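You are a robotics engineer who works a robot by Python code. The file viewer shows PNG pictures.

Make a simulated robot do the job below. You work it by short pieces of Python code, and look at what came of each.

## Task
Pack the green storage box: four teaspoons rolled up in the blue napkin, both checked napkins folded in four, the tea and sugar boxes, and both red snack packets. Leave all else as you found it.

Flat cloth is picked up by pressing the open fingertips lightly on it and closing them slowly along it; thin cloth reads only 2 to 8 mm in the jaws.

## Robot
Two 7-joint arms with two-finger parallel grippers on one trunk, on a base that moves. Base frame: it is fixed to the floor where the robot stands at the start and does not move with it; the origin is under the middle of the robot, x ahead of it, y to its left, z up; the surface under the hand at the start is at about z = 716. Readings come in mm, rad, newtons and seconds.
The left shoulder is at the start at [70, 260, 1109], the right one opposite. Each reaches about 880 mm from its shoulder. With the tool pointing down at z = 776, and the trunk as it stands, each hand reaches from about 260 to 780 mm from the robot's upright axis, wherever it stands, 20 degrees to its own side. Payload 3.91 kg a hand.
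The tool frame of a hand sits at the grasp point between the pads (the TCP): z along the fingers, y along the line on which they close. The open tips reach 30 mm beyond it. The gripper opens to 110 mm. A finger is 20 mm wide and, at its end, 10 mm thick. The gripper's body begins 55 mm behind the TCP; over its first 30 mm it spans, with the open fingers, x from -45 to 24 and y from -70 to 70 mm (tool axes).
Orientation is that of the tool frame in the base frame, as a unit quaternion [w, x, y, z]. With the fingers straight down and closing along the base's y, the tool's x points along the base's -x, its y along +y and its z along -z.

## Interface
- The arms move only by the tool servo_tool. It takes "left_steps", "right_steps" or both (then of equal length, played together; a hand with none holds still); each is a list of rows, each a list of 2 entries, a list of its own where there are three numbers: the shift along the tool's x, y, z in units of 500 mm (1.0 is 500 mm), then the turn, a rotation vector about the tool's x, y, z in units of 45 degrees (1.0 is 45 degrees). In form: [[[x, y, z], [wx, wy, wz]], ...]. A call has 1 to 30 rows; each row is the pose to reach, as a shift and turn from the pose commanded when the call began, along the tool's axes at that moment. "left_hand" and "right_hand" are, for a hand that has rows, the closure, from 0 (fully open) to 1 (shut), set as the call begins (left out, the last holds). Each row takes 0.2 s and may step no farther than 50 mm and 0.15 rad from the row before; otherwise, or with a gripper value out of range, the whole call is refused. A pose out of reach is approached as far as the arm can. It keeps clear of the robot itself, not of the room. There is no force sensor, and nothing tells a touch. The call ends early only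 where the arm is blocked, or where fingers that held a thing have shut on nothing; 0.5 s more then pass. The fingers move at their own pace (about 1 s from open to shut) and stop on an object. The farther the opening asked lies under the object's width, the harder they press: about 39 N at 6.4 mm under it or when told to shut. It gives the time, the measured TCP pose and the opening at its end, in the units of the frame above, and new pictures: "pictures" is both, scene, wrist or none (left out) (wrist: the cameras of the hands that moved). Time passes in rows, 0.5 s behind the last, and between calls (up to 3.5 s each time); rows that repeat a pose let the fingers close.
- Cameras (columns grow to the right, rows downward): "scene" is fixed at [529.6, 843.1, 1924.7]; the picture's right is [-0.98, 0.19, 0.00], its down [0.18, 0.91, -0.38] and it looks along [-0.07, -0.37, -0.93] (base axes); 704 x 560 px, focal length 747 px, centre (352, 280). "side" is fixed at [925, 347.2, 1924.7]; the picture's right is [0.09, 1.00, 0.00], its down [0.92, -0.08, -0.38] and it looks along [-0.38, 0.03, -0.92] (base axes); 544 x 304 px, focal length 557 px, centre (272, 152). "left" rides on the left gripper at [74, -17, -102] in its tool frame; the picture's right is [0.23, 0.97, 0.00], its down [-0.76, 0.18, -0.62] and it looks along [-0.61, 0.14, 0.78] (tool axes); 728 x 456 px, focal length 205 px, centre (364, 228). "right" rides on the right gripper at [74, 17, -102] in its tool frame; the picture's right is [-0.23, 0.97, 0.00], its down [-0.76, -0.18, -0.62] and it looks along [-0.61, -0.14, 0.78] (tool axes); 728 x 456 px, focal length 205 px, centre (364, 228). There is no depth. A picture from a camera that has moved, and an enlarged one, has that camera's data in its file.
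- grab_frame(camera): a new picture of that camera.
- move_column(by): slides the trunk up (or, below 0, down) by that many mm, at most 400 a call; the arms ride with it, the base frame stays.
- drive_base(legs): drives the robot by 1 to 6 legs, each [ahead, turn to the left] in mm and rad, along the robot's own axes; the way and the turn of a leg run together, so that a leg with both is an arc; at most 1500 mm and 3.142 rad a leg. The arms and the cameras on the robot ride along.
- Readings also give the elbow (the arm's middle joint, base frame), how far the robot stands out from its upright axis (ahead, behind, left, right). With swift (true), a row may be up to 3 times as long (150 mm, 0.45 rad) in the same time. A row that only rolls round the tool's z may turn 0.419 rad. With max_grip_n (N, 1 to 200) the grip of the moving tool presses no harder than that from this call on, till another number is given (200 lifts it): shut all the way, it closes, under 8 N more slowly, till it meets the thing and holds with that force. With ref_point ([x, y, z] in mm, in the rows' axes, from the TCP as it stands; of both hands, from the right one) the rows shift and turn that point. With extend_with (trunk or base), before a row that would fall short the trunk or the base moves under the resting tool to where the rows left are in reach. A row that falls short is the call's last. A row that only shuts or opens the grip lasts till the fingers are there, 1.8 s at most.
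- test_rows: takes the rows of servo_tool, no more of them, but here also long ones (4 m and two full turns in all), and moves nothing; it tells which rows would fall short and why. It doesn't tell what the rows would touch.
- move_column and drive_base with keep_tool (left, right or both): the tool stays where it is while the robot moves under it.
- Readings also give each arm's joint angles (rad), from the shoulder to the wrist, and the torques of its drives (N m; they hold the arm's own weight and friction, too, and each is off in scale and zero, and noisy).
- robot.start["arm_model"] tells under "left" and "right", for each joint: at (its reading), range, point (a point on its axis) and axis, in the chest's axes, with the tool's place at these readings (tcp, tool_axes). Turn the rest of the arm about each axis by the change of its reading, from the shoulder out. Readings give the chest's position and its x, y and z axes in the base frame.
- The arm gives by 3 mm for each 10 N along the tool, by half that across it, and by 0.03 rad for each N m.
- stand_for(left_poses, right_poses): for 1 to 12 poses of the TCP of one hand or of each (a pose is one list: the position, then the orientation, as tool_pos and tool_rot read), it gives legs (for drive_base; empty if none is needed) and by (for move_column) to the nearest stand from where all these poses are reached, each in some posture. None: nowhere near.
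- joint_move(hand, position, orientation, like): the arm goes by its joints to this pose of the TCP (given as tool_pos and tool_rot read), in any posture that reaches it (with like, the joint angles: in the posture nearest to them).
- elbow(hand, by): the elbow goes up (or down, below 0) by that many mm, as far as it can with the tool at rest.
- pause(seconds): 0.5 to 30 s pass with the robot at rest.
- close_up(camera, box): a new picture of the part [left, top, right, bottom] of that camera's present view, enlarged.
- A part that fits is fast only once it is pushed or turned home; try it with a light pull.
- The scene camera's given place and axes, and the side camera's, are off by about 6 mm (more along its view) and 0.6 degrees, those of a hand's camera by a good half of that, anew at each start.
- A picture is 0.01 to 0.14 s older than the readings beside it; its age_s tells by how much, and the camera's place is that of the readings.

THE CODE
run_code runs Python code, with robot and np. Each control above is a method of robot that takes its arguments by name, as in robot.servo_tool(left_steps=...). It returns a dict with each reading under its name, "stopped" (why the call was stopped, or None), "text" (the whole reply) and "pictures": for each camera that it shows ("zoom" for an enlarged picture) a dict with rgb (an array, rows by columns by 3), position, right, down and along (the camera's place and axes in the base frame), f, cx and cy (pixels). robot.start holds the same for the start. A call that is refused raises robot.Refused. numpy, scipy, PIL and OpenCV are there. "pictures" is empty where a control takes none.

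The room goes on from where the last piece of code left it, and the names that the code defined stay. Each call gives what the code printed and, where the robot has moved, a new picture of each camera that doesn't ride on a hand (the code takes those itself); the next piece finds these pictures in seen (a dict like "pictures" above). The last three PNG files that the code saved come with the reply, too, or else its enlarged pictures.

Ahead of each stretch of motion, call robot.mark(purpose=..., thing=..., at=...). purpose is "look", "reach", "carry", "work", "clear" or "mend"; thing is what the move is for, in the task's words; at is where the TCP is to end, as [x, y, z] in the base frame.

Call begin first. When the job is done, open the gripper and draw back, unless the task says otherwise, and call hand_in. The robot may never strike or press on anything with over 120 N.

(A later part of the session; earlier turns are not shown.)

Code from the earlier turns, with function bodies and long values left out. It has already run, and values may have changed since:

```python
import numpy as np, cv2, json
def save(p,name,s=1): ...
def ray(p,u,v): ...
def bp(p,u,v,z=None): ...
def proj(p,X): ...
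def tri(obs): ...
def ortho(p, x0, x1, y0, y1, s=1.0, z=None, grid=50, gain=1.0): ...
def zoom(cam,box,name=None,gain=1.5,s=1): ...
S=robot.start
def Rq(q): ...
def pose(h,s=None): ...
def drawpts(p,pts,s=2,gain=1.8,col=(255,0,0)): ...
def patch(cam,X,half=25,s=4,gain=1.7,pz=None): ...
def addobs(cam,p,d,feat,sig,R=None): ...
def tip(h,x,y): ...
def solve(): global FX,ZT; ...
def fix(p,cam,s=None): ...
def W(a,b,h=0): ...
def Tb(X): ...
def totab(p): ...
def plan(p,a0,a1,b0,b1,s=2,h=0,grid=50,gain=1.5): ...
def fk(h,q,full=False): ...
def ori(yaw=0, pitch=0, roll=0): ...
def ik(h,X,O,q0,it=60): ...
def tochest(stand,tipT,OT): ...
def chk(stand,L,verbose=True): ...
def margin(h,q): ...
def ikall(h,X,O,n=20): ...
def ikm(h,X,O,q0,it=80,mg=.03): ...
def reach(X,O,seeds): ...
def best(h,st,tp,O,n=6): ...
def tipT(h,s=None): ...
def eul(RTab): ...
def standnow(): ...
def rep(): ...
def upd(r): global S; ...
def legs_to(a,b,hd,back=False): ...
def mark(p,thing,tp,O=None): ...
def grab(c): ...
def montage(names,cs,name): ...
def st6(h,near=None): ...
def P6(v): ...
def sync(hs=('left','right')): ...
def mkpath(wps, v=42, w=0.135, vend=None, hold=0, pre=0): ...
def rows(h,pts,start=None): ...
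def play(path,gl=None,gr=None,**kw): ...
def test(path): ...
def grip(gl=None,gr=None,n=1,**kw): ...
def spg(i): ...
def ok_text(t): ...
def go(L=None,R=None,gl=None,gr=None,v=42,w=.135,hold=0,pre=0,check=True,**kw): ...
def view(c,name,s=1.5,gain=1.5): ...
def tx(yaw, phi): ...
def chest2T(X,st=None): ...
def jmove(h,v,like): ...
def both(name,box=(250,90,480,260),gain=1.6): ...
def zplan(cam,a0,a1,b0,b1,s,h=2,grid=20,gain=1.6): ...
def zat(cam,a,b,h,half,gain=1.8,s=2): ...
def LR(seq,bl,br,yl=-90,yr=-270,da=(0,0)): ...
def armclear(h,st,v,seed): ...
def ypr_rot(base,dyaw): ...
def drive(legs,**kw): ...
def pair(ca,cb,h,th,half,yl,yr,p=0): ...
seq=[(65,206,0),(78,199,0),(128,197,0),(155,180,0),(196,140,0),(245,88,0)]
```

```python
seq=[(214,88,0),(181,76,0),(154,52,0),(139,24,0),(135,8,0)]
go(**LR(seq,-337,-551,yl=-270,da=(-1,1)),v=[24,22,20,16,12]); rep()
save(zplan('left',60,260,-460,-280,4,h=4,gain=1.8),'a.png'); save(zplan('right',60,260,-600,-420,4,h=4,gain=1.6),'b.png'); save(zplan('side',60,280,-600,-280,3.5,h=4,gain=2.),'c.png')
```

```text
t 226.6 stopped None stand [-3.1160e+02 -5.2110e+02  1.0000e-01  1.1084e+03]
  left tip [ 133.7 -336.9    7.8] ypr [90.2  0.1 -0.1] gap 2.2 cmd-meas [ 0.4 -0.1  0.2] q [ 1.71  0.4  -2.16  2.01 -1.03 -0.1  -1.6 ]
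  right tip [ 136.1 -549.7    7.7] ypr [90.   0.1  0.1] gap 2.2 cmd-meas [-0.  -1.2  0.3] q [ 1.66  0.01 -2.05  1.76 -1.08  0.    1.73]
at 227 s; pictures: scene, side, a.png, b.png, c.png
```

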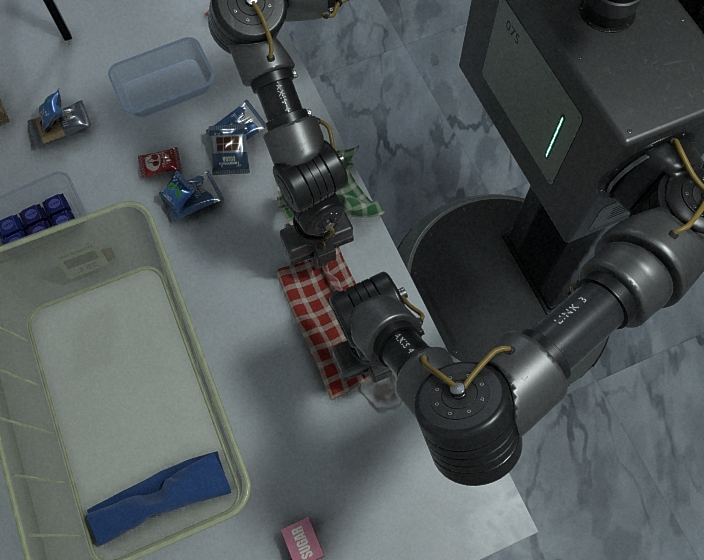

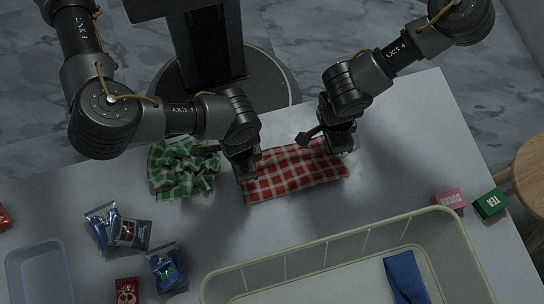

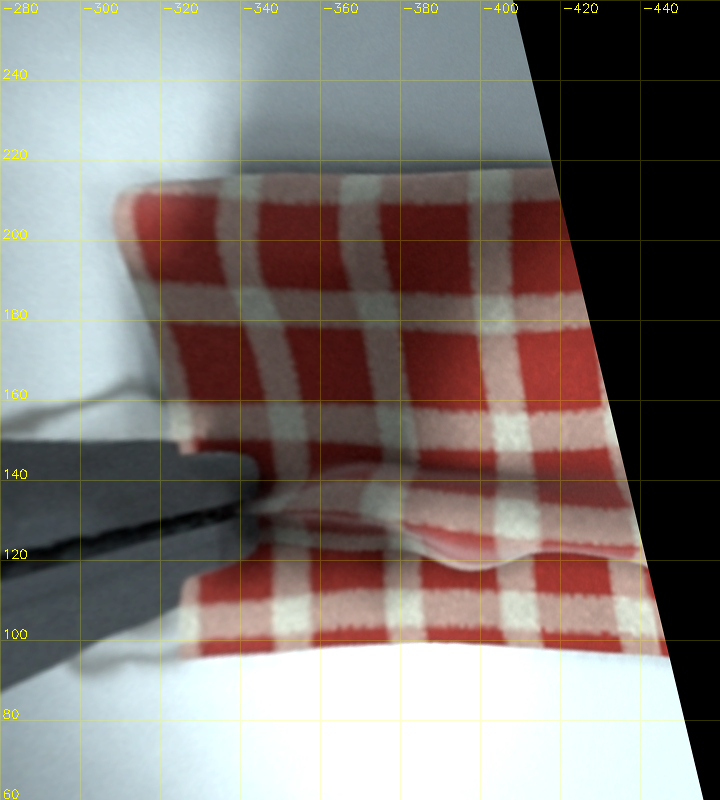

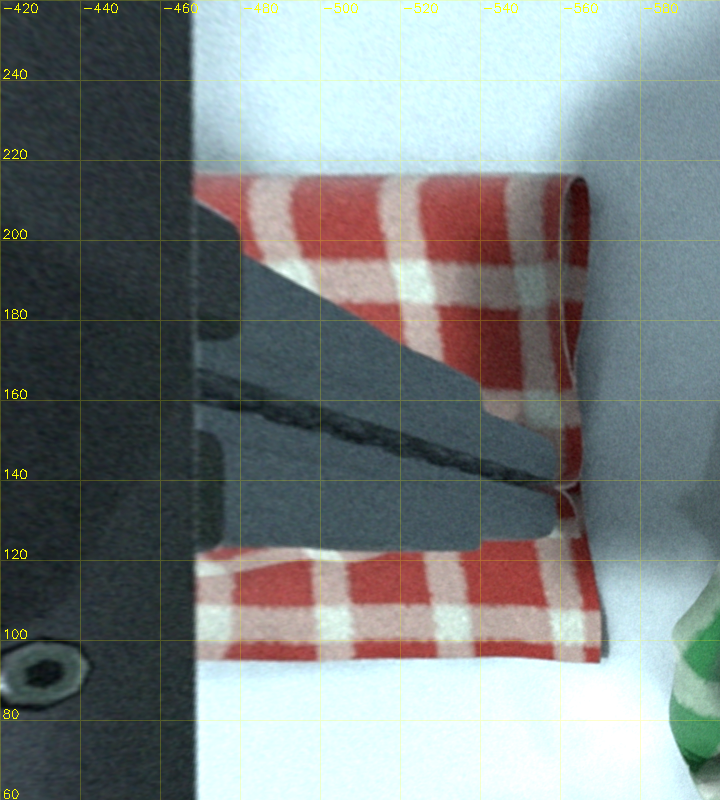

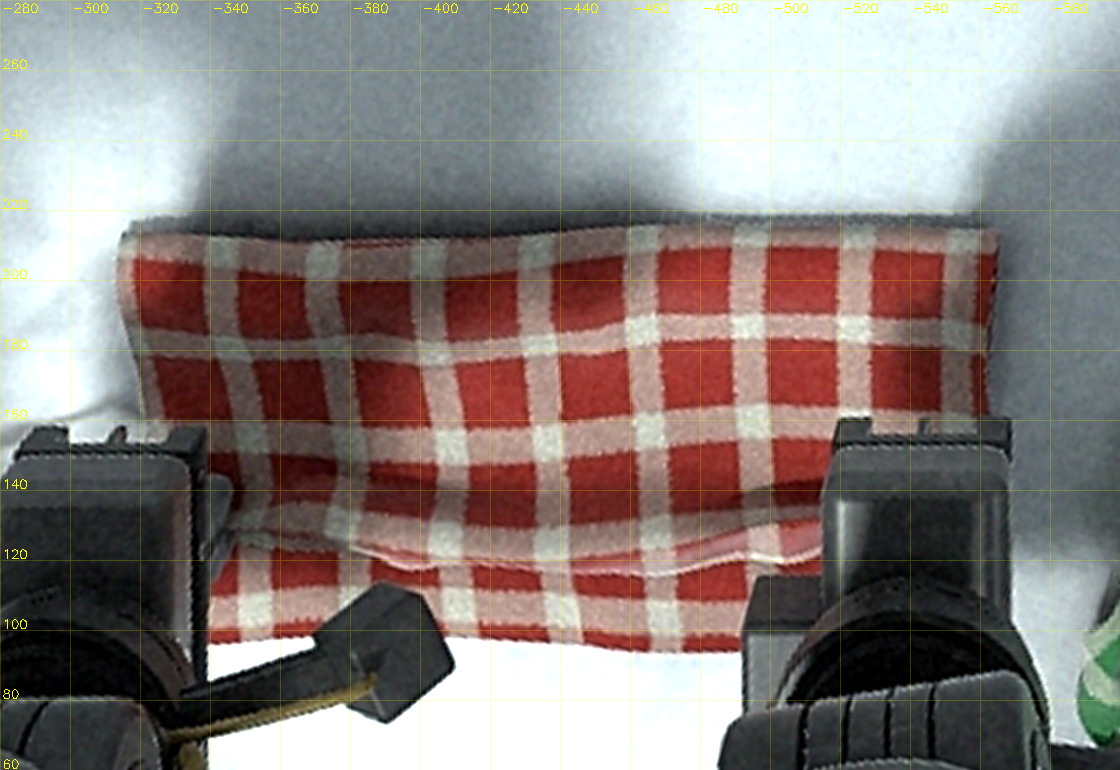

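```python
mark('clear','red checked napkin',(80,-445,60))
play({'left':np.array([[130,-337,7,-270,0,0],[124,-337,7,-270,0,0],[121,-337,7,-270,0,0]]),'right':np.array([[132,-551,7,-270,0,0],[126,-551,7,-270,0,0],[123,-551,7,-270,0,0]])},26,26)
both('w.png',(270,110,460,230),1.8)
go(**LR([(108,5.5,0),(88,5.2,0),(78,10,0),(74,50,0)],-337,-551,yl=-270,da=(-1,1)),v=[10,10,14,25]); rep()
save(zplan('side',60,280,-600,-280,3.5,h=4,gain=2.),'c.png'); both('w2.png',(150,60,580,280),1.8)
```

```text
t 229.7 stopped None stand [-3.1140e+02 -5.2120e+02  1.0000e-01  1.1098e+03]
  left tip [  73.1 -337.1   50.6] ypr [90.2  0.1 -0.1] gap 26.2 cmd-meas [-0.   0.1 -0.6] q [ 1.79  0.41 -2.12  2.29 -1.09 -0.13 -1.35]
  right tip [  74.6 -550.4   50.1] ypr [90.   0.1  0.1] gap 26.2 cmd-meas [ 0.5 -0.6 -0.1] q [ 1.74  0.   -1.97  2.03 -1.14 -0.02  1.98]
at 230 s; pictures: scene, side, w.png, c.png, w2.png
```

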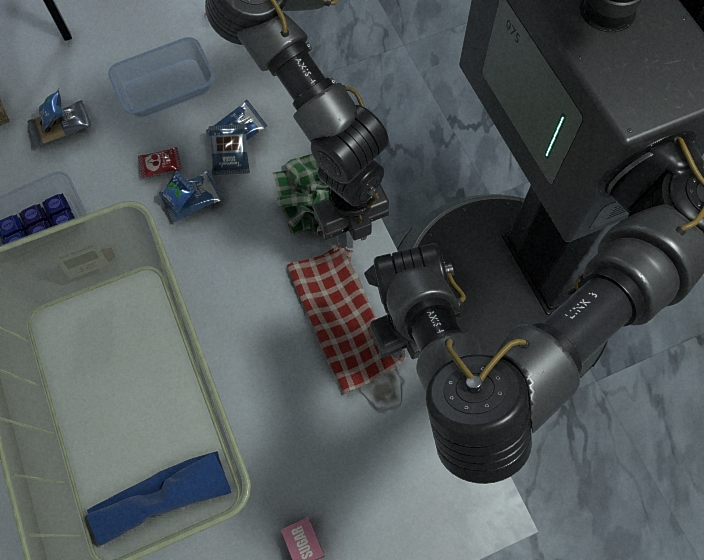

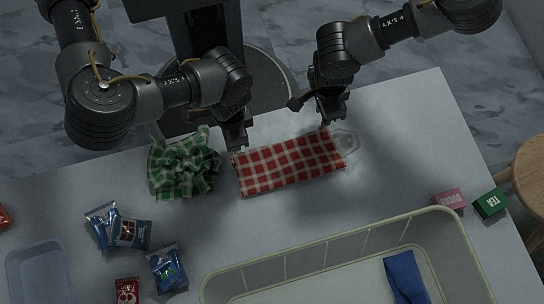

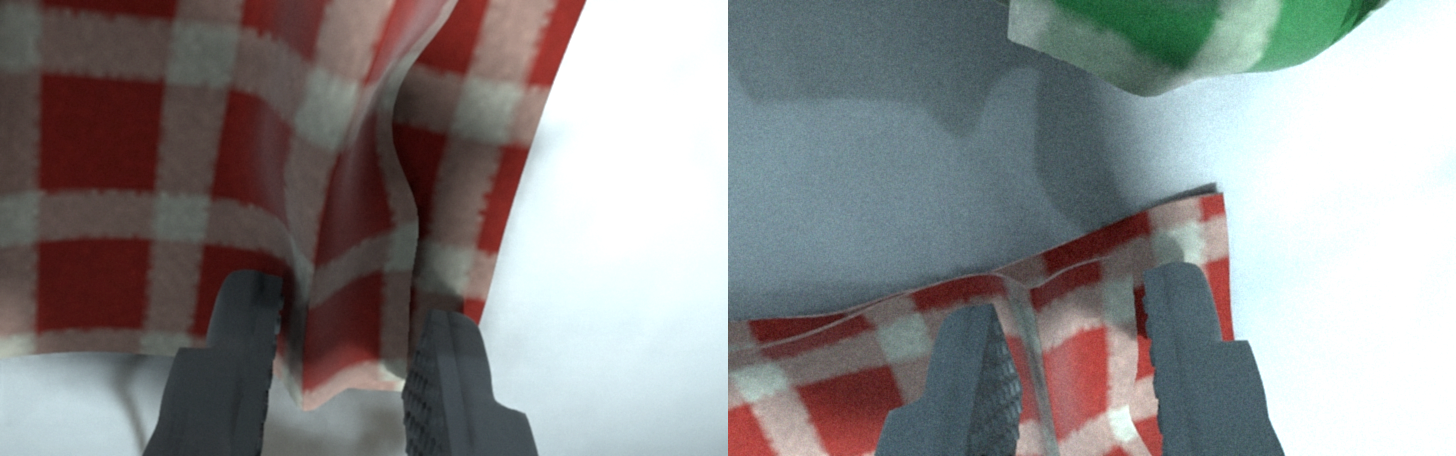

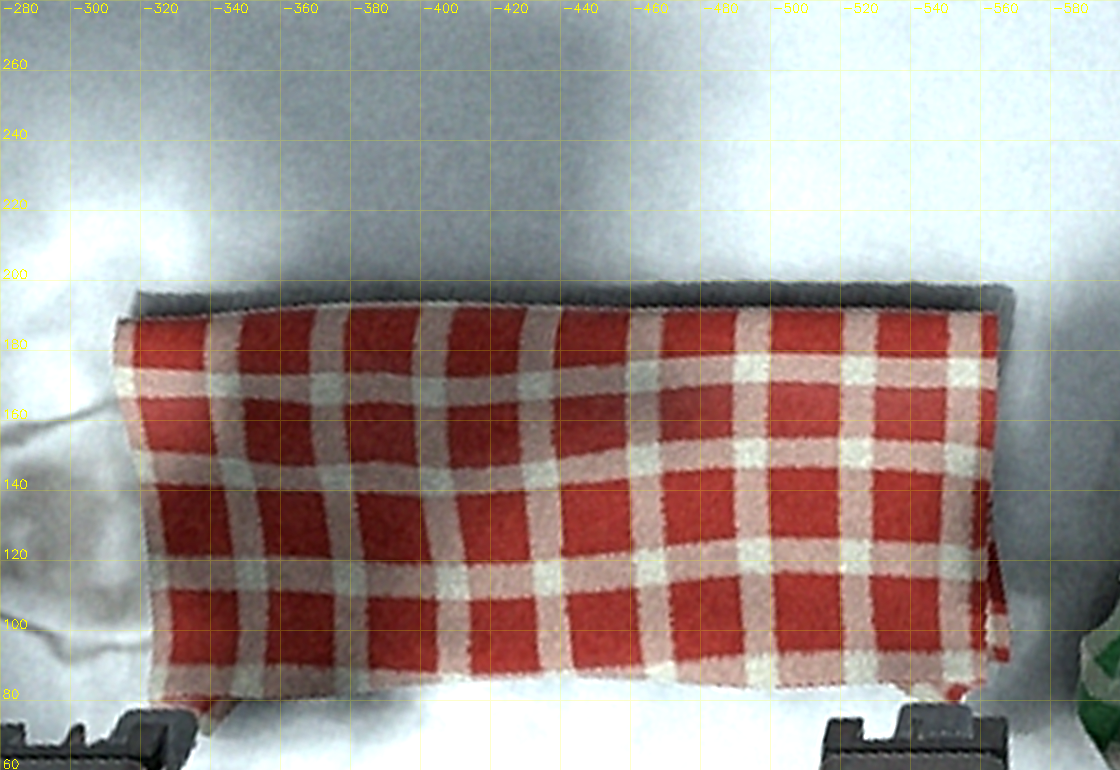

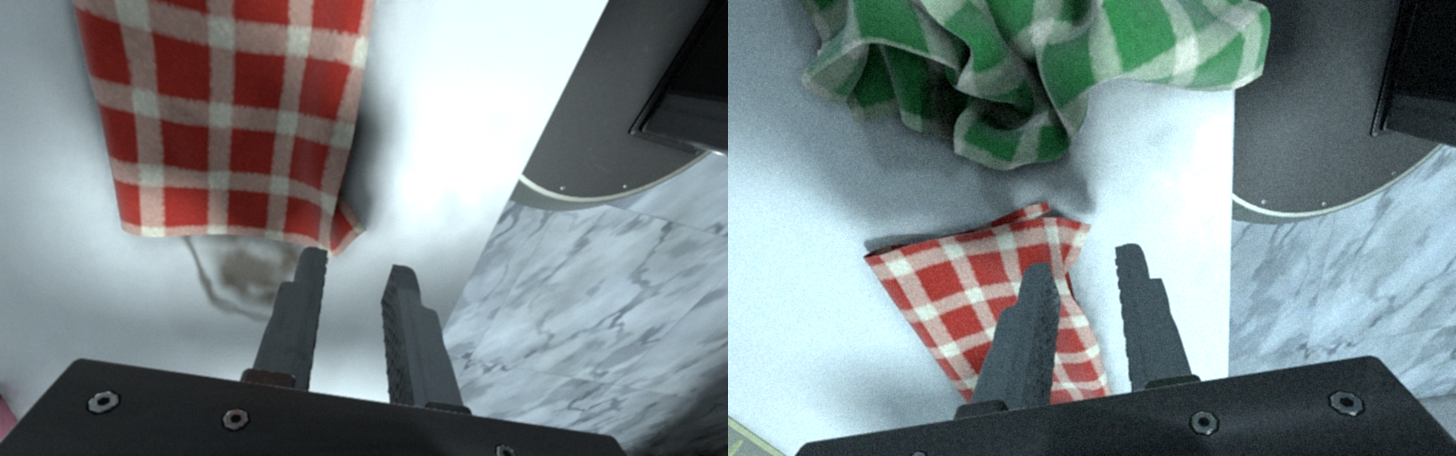

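```python
save(np.hstack([zplan('left',50,140,-390,-300,7,h=4,grid=10,gain=1.8),zplan('right',50,140,-595,-505,7,h=4,grid=10,gain=1.6)]),'a.png')
save(np.hstack([zplan('scene',50,140,-390,-300,7,h=4,grid=10,gain=2.2),zplan('scene',50,140,-595,-505,7,h=4,grid=10,gain=2.2)]),'b.png')
save(np.hstack([zplan('side',50,140,-390,-300,7,h=4,grid=10,gain=2),zplan('side',50,140,-595,-505,7,h=4,grid=10,gain=2)]),'c.png')
```

```text
at 230 s; pictures: a.png, b.png, c.png
```

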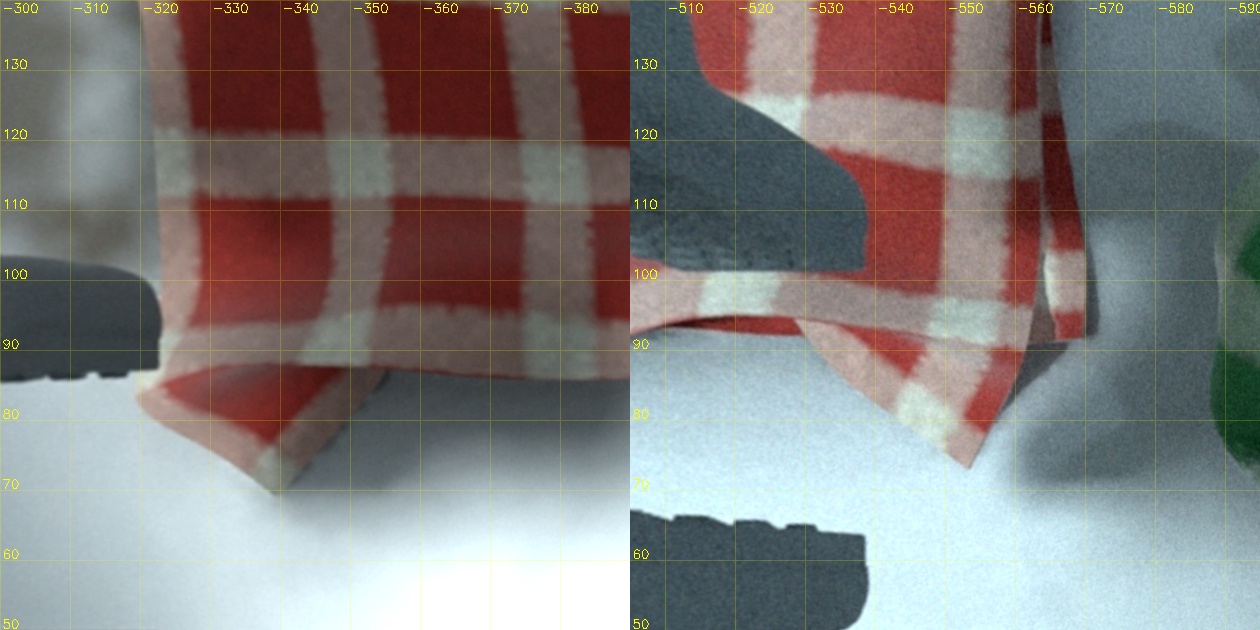

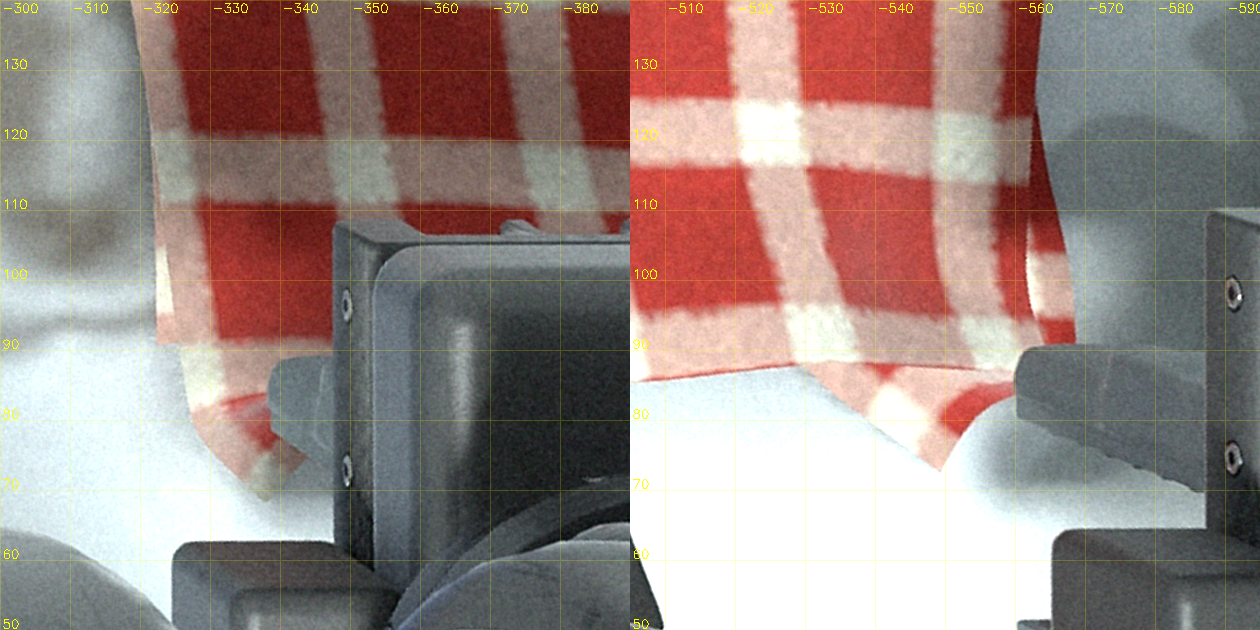

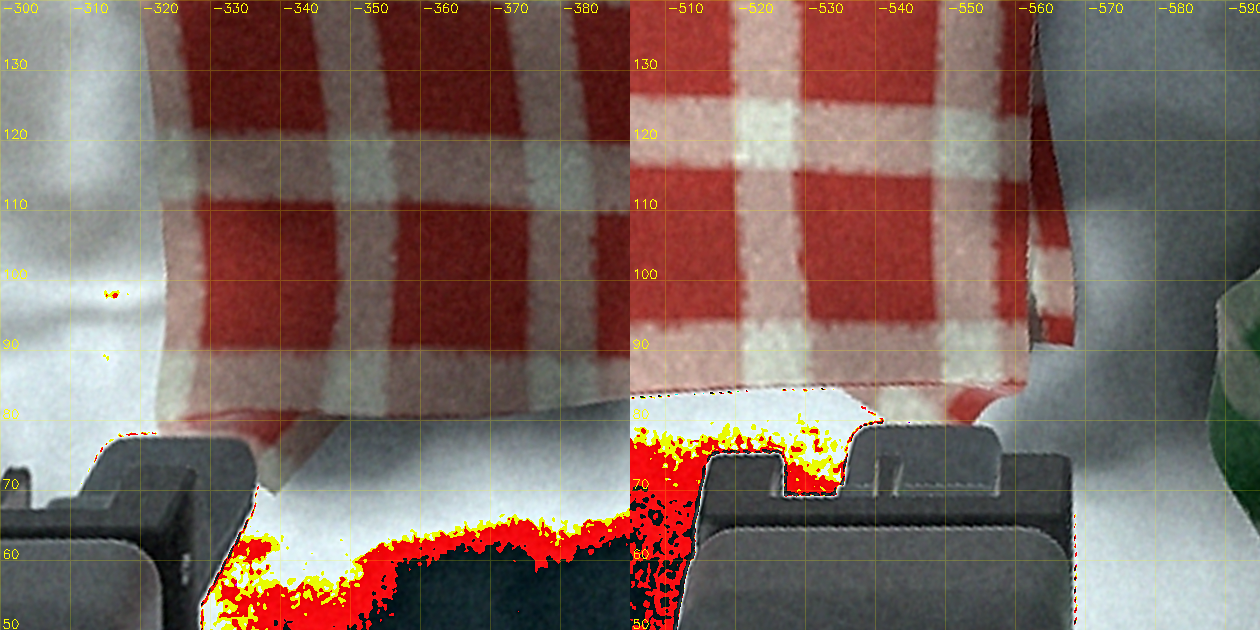

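```python
mark('mend','red checked napkin',(129,-443,4))
go(L=[[84,-336,28,-270,0,0],[86,-336,5,-270,0,0]],R=[[87,-550,28,-270,0,0],[89,-550,5,-270,0,0]],gl=34,gr=34,v=18)
grip(0,0,max_grip_n=7.5); print(S['left_finger_gap'],S['right_finger_gap']); both('w.png',(270,110,460,230),1.8)
assert 1<S['left_finger_gap']<3.2 and 1<S['right_finger_gap']<3.2
go(**LR([(96,28,0),(135,62,0),(160,62,0),(141,38,0),(130,9,0)],-336,-551,yl=-270),gl=0,gr=0,max_grip_n=15,v=18); rep()
save(np.hstack([zplan('left',60,260,-460,-280,3.6,h=4,gain=1.8),zplan('right',60,260,-600,-420,3.6,h=4,gain=1.6)]),'b.png'); save(zplan('side',60,280,-600,-280,3.5,h=4,gain=2.),'c.png')
```

```text
2.2 2.3
t 236.5 stopped None stand [-3.1160e+02 -5.2120e+02  1.0000e-01  1.1084e+03]
  left tip [ 129.9 -335.9    9.2] ypr [89.8 -0.  -0.2] gap 2.0 cmd-meas [ 0.1 -0.2 -0.2] q [ 1.71  0.4  -2.16  2.02 -1.03 -0.1  -1.59]
  right tip [ 130.2 -550.     9.1] ypr [90.   0.2 -0. ] gap 2.2 cmd-meas [-0.1 -1.  -0.1] q [ 1.66  0.02 -2.04  1.78 -1.1  -0.01  1.74]
at 237 s; pictures: scene, side, w.png, b.png, c.png
```

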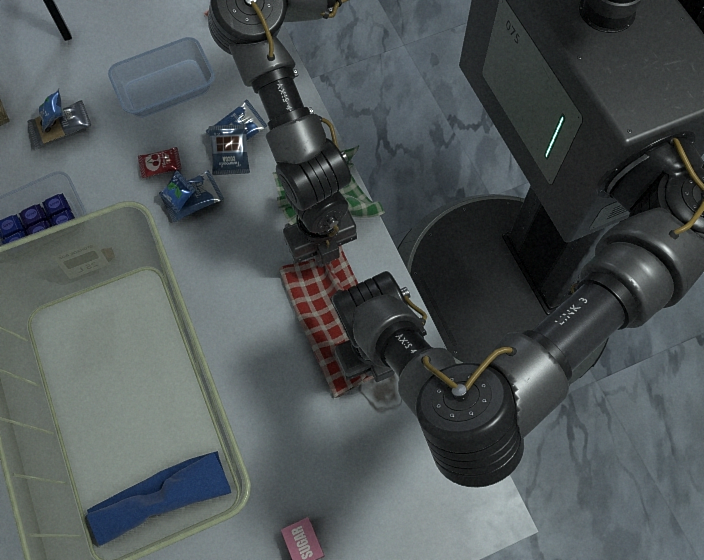

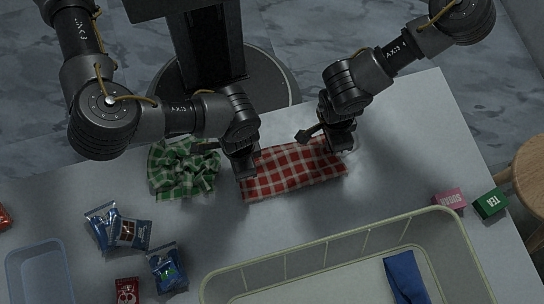

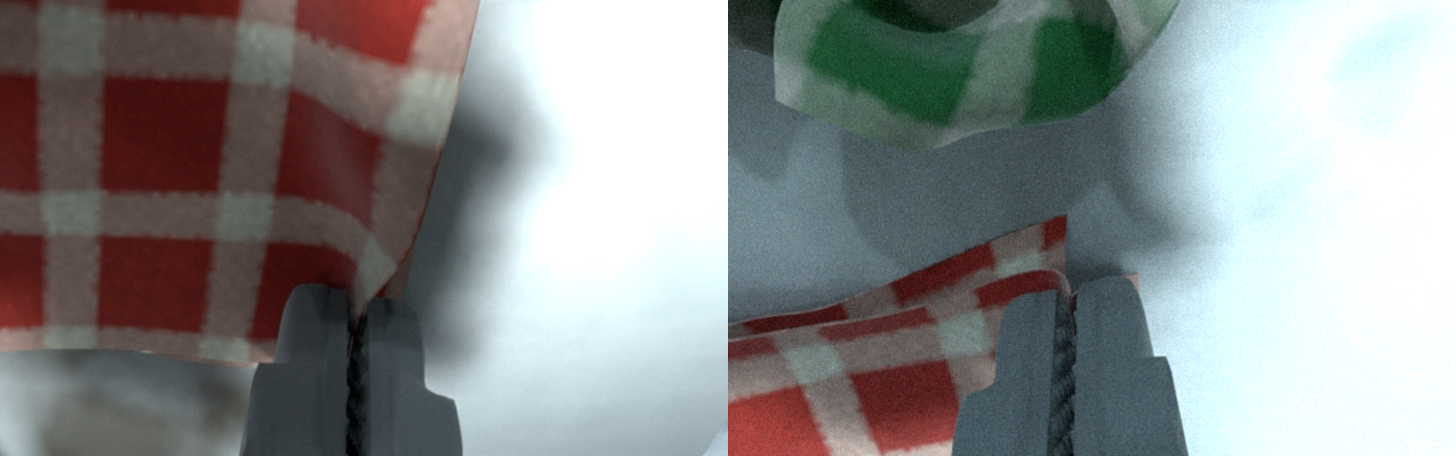

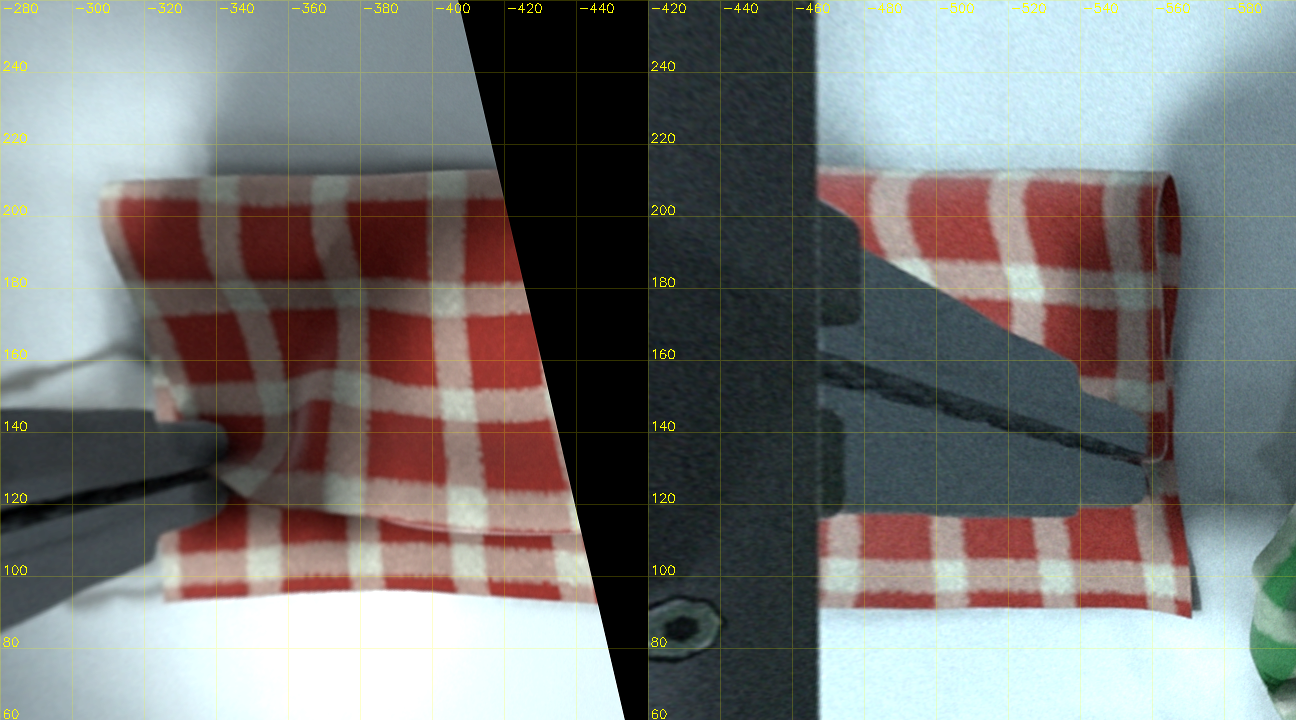

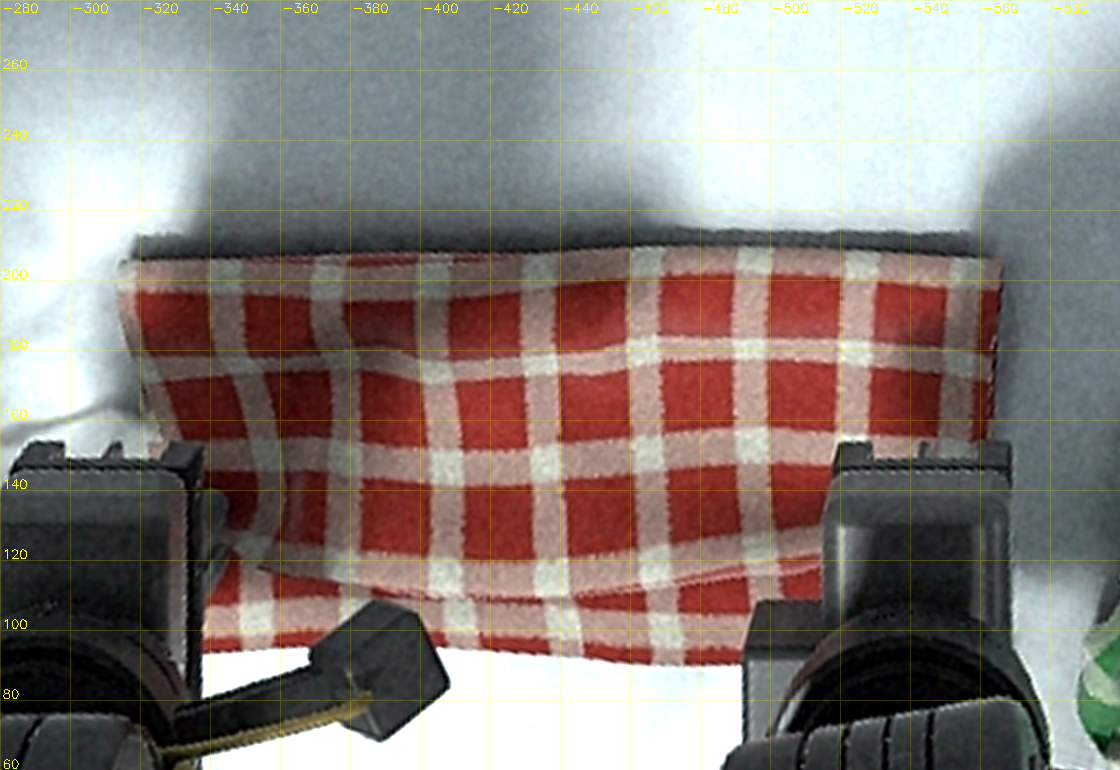

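```python
go(L=[[129,-333,7,-270,0,0],[128,-333,1.5,-270,0,0]],R=[[129,-553,7,-270,0,0],[128,-553,1.5,-270,0,0]],v=5); rep()
both('w0.png',(270,110,460,230),1.8)
play({'left':np.array([[120,-333,1.5,-270,0,0],[113,-333,1.5,-270,0,0]]),'right':np.array([[120,-553,1.5,-270,0,0],[113,-553,1.5,-270,0,0]])},32,32,max_grip_n=30); rep()
both('w.png',(270,110,460,230),1.8); save(zplan('side',60,280,-600,-280,3.5,h=4,gain=2.),'c.png')
```

```text
t 237.5 stopped None stand [-3.1250e+02 -5.2110e+02  1.0000e-01  1.1082e+03]
  left tip [ 127.8 -333.4    4. ] ypr [89.8  0.1 -0.2] gap 2.0 cmd-meas [ 0.3  0.3 -2.5] q [ 1.7   0.41 -2.16  2.02 -1.03 -0.12 -1.6 ]
  right tip [ 128.3 -551.5    4.6] ypr [90.   0.3  0.1] gap 2.2 cmd-meas [-0.1 -1.4 -3.1] q [ 1.66  0.01 -2.06  1.79 -1.08 -0.02  1.75]
t 238.3 stopped None stand [-3.1200e+02 -5.2120e+02  1.0000e-01  1.1079e+03]
  left tip [ 113.1 -333.4    2.8] ypr [89.9  0.3 -0.4] gap 31.8 cmd-meas [ 0.1  0.2 -1.3] q [ 1.7   0.41 -2.16  2.08 -1.03 -0.16 -1.56]
  right tip [ 113.1 -551.7    2.7] ypr [89.9  0.3  0.1] gap 31.8 cmd-meas [ 0.  -1.3 -1.2] q [ 1.65  0.01 -2.05  1.84 -1.09 -0.05  1.8 ]
at 238 s; pictures: scene, side, w0.png, w.png, c.png
```

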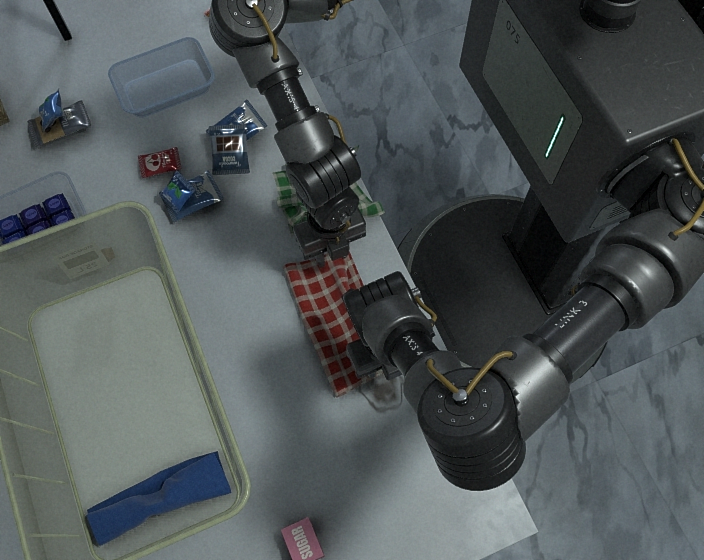

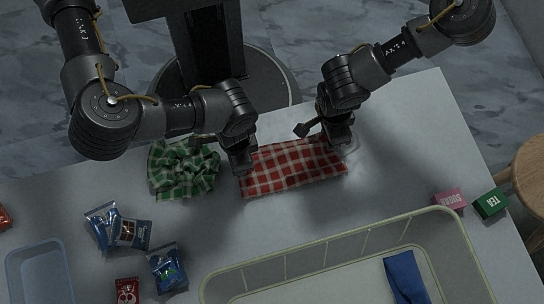

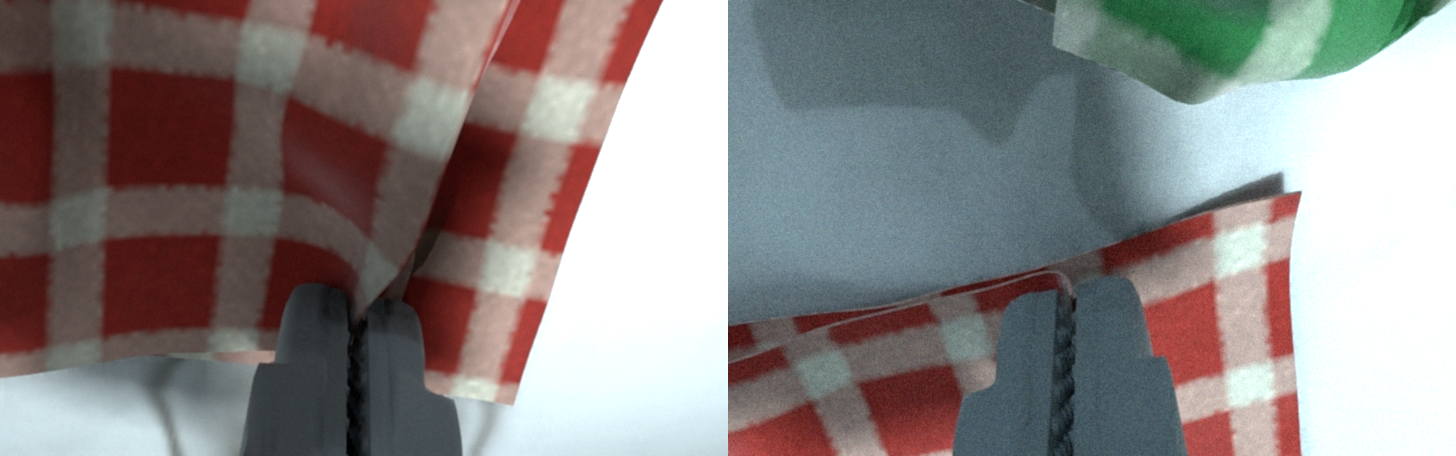

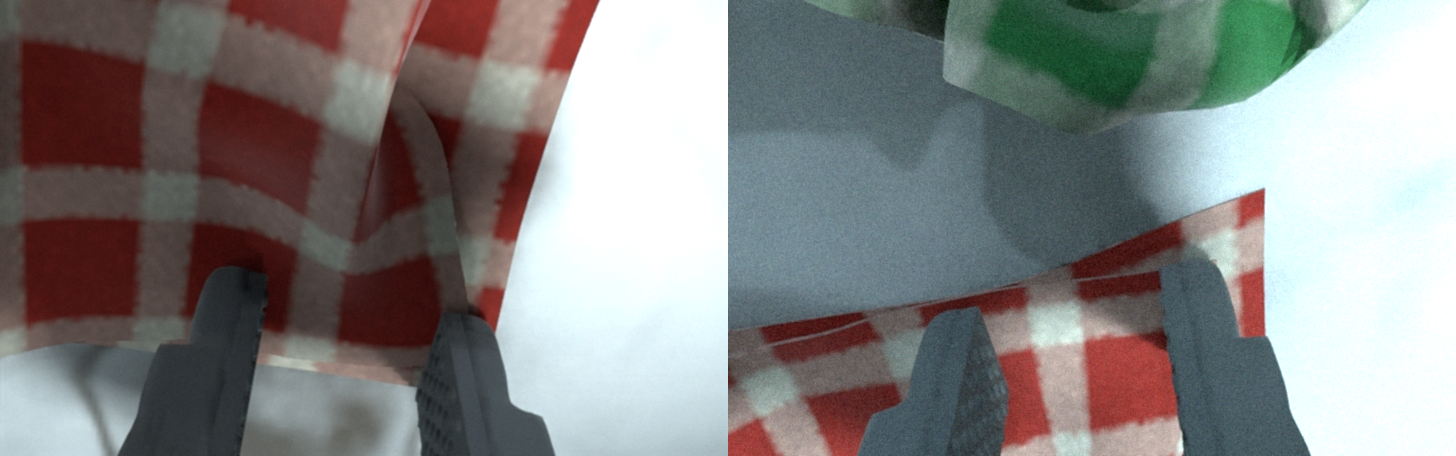

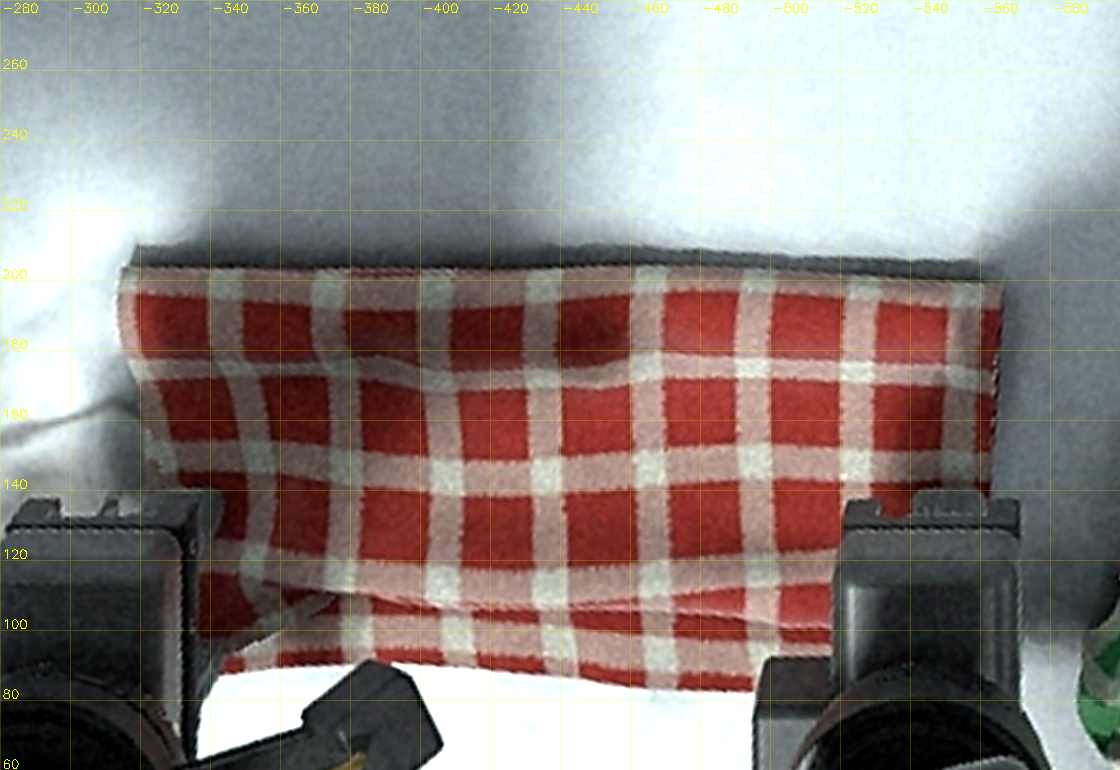

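```python
go(L=[[113,-325,1.5,-270,0,0]],R=[[113,-557,1.5,-270,0,0]],v=4,check=False); rep()
save(zplan('side',60,280,-600,-280,3.5,h=4,gain=2.),'c.png'); both('w.png',(200,40,530,240),1.8)
```

```text
t 239.5 stopped None stand [-3.1220e+02 -5.2120e+02  1.0000e-01  1.1079e+03]
  left tip [ 112.6 -325.8    2.8] ypr [89.8  0.3 -0.4] gap 32.0 cmd-meas [ 0.5  0.6 -1.3] q [ 1.7   0.44 -2.17  2.09 -1.03 -0.16 -1.57]
  right tip [ 112.2 -554.3    2.8] ypr [89.9  0.4  0.3] gap 32.0 cmd-meas [ 1.  -2.5 -1.3] q [ 1.65  0.02 -2.05  1.85 -1.08 -0.06  1.8 ]
at 240 s; pictures: scene, side, c.png, w.png
```

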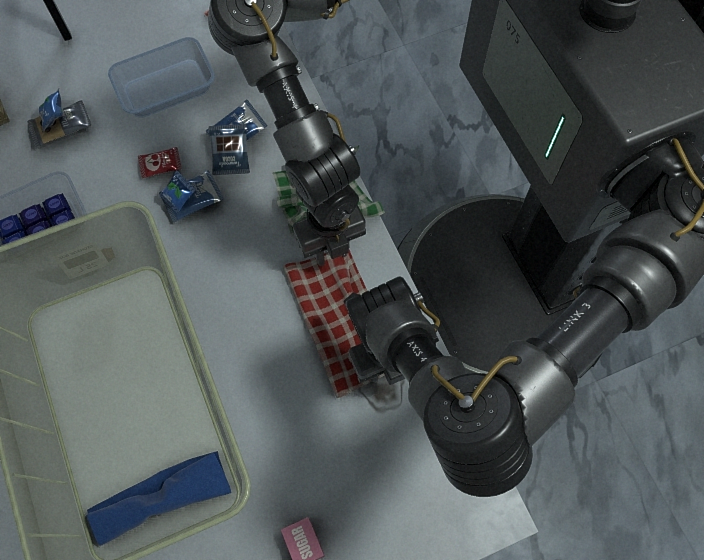

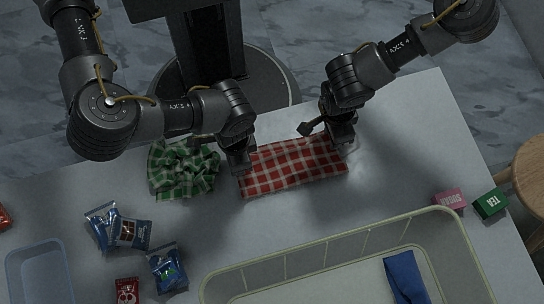

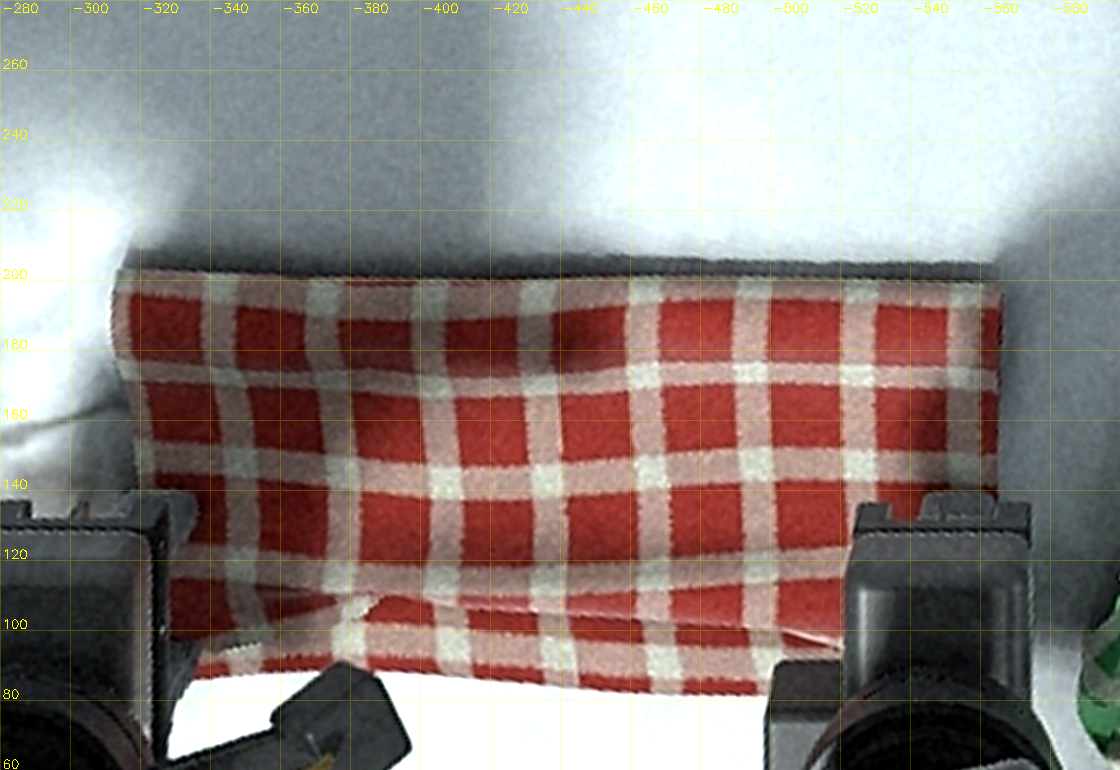

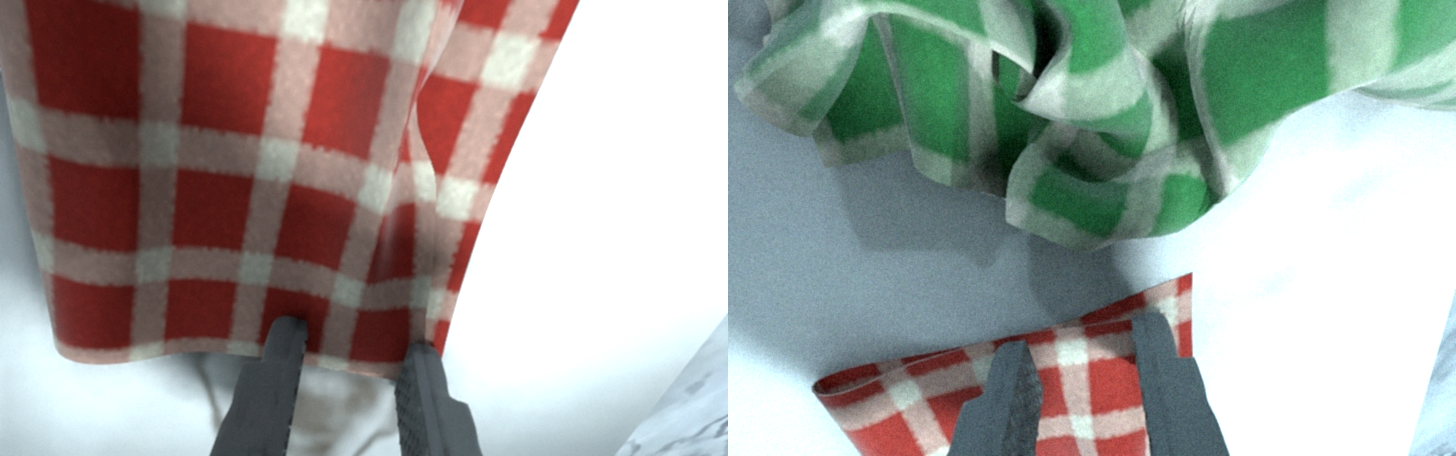

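```python
for lp,rp,la,ra in [(20,-12,103,190),(15,-10,100,192),(22,-15,103,190)]:
    print(lp,rp)
    go(L=[[113,-325,40,-270,0,0],[85,-380,70,-225,10,0],[la-10,-441,40,-180,lp,0],[la,-441,4,-180,lp,0]],R=[[113,-557,40,-270,0,0],[190,-530,70,-225,-5,0],[ra+8,-441,40,-180,rp,0],[ra,-441,4,-180,rp,0]],check='only')
for hd in (0,10):
    st=(-312,-521,hd,1109)
    print(hd,armclear('left',st,(103,-441,4,-180,20,0),[1.7,.2,-2.1,2.2,-1,-.2,.2])[:2],armclear('right',st,(190,-441,4,-180,-12,0),[1.6,-.2,-2.2,1.1,-1,.4,0])[:2])
st=(-150,-492,10,1109)
for a,h,p in [(632,105,25),(507,12,18),(500,300,10)]:
    print(armclear('left',st,(a,-342,h,-270,p,-20),[1.7,.2,-2.1,1.2,-1,.2,-1.6])); print(armclear('right',st,(a,-429,h,-270,p,12),[1.7,.2,-2.1,1.2,-1,.2,1.4]))
```

```text
20 -12
15 every row is in reach
15 -10
15 every row is in reach
22 -15
15 every row is in reach
0 (array([ 1.69, -0.04, -2.2 ,  2.18, -1.17, -0.54,  0.61]), np.float64(0.0)) (array([ 1.53, -0.37, -2.04,  0.82, -1.28,  0.47, -0.35]), np.float64(0.3))
10 (array([ 1.68, -0.14, -2.14,  2.02, -1.13, -0.47,  0.39]), np.float64(0.0)) (array([ 1.64, -0.09, -2.15,  1.26, -1.03,  0.44,  0.  ]), np.float64(0.1))
(array([ 1.58, -0.15, -2.25,  0.41, -0.59,  0.6 , -2.18]), np.float64(0.1), 'rimdist', 182, 'elbow', array([ 253., -239.,  379.]), 'w', array([ 479., -283.,  341.]), array([ 539., -274.,  292.]))
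(array([ 1.68, -0.03, -2.15,  0.78, -0.83,  0.18,  1.22]), np.float64(0.1), 'rimdist', 205, 'elbow', array([ 329., -634.,  420.]), 'w', array([ 495., -479.,  363.]), array([ 539., -470.,  300.]))
(array([ 1.58,  0.16, -2.13,  1.19, -0.58,  0.14, -2.09]), np.float64(0.1), 'rimdist', 75, 'elbow', array([ 240., -126.,  383.]), 'w', array([ 406., -252.,  276.]), array([ 439., -271.,  209.]))
(array([ 1.61,  0.1 , -2.09,  1.3 , -0.83, -0.11,  1.44]), np.float64(0.0), 'rimdist', 77, 'elbow', array([ 340., -683.,  393.]), 'w', array([ 423., -489.,  291.]), array([ 439., -472.,  217.]))
(array([ 2.06,  0.1 , -2.03,  1.06, -1.  ,  0.71, -2.11]), np.float64(0.0), 'rimdist', 196, 'elbow', array([ 208., -155.,  560.]), 'w', array([ 409., -275.,  560.]), array([ 462., -268.,  504.]))
(array([ 2.09,  0.08, -1.94,  1.17, -1.2 ,  0.49,  1.36]), np.float64(0.0), 'rimdist', 197, 'elbow', array([ 295., -680.,  571.]), 'w', array([ 415., -479.,  573.]), array([ 462., -474.,  512.]))
at 240 s; pictures: scene, side
```

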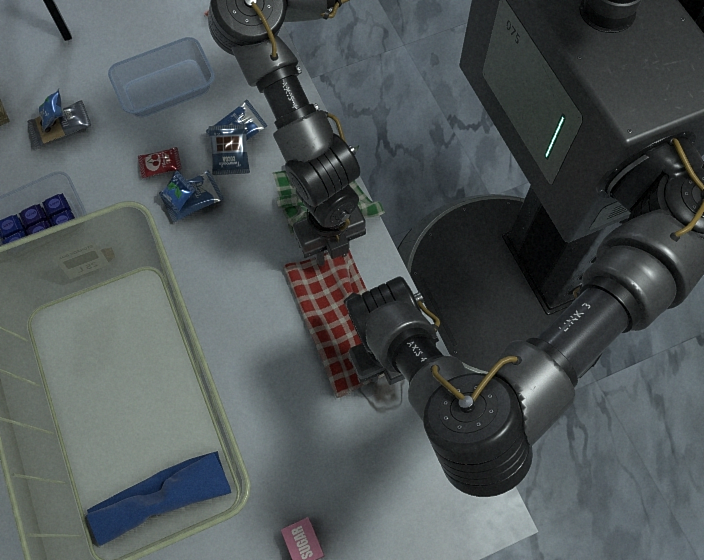

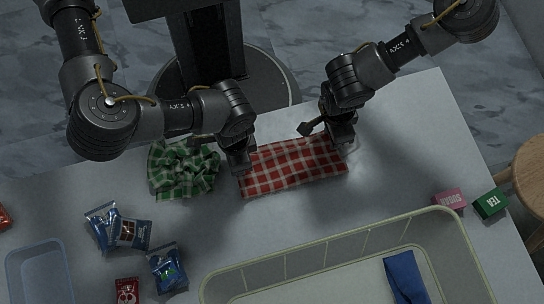

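```python
for lp,rp,la,ra in [(0,0,130,170),(0,0,103,190),(8,-5,103,190),(12,-8,103,190),(15,-10,103,190)]:
    print(lp,rp,la,ra,end=': ')
    go(L=[[113,-325,40,-270,0,0],[85,-380,70,-225,10,0],[la-10,-441,40,-180,lp,0],[la,-441,4,-180,lp,0]],R=[[113,-557,40,-270,0,0],[190,-530,70,-225,-5,0],[ra+8,-441,40,-180,rp,0],[ra,-441,4,-180,rp,0]],check='only')
```

```text
0 0 130 170: 15 left hand would fall short: row 12, 13 (row 12: the arm would meet the other arm; short by 9.0 mm and 0.087 rad; another posture of the arm reaches the last pose; with extend_with the robot looks for a place from which the rows are in reach)
right hand would fall short: row 12, 13 (row 12: the arm would meet the other arm; short by 9.0 mm and 0.07 rad; another posture of the arm reaches the last pose; with extend_with the robot looks for a place from which the rows are in reach)
0 0 103 190: 15 left hand would fall short: row 13, 14 (row 13: the arm would meet the other arm; short by 13.0 mm and 0.14 rad; another posture of the arm reaches the last pose; with extend_with the robot looks for a place from which the rows are in reach)
right hand would fall short: row 13, 14 (row 13: the arm would meet the other arm; short by 9.0 mm and 0.07 rad; another posture of the arm reaches the last pose; with extend_with the robot looks for a place from which the rows are in reach)
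8 -5 103 190: 15 every row is in reach
12 -8 103 190: 15 every row is in reach
15 -10 103 190: 15 every row is in reach
at 240 s; pictures: scene, side
```

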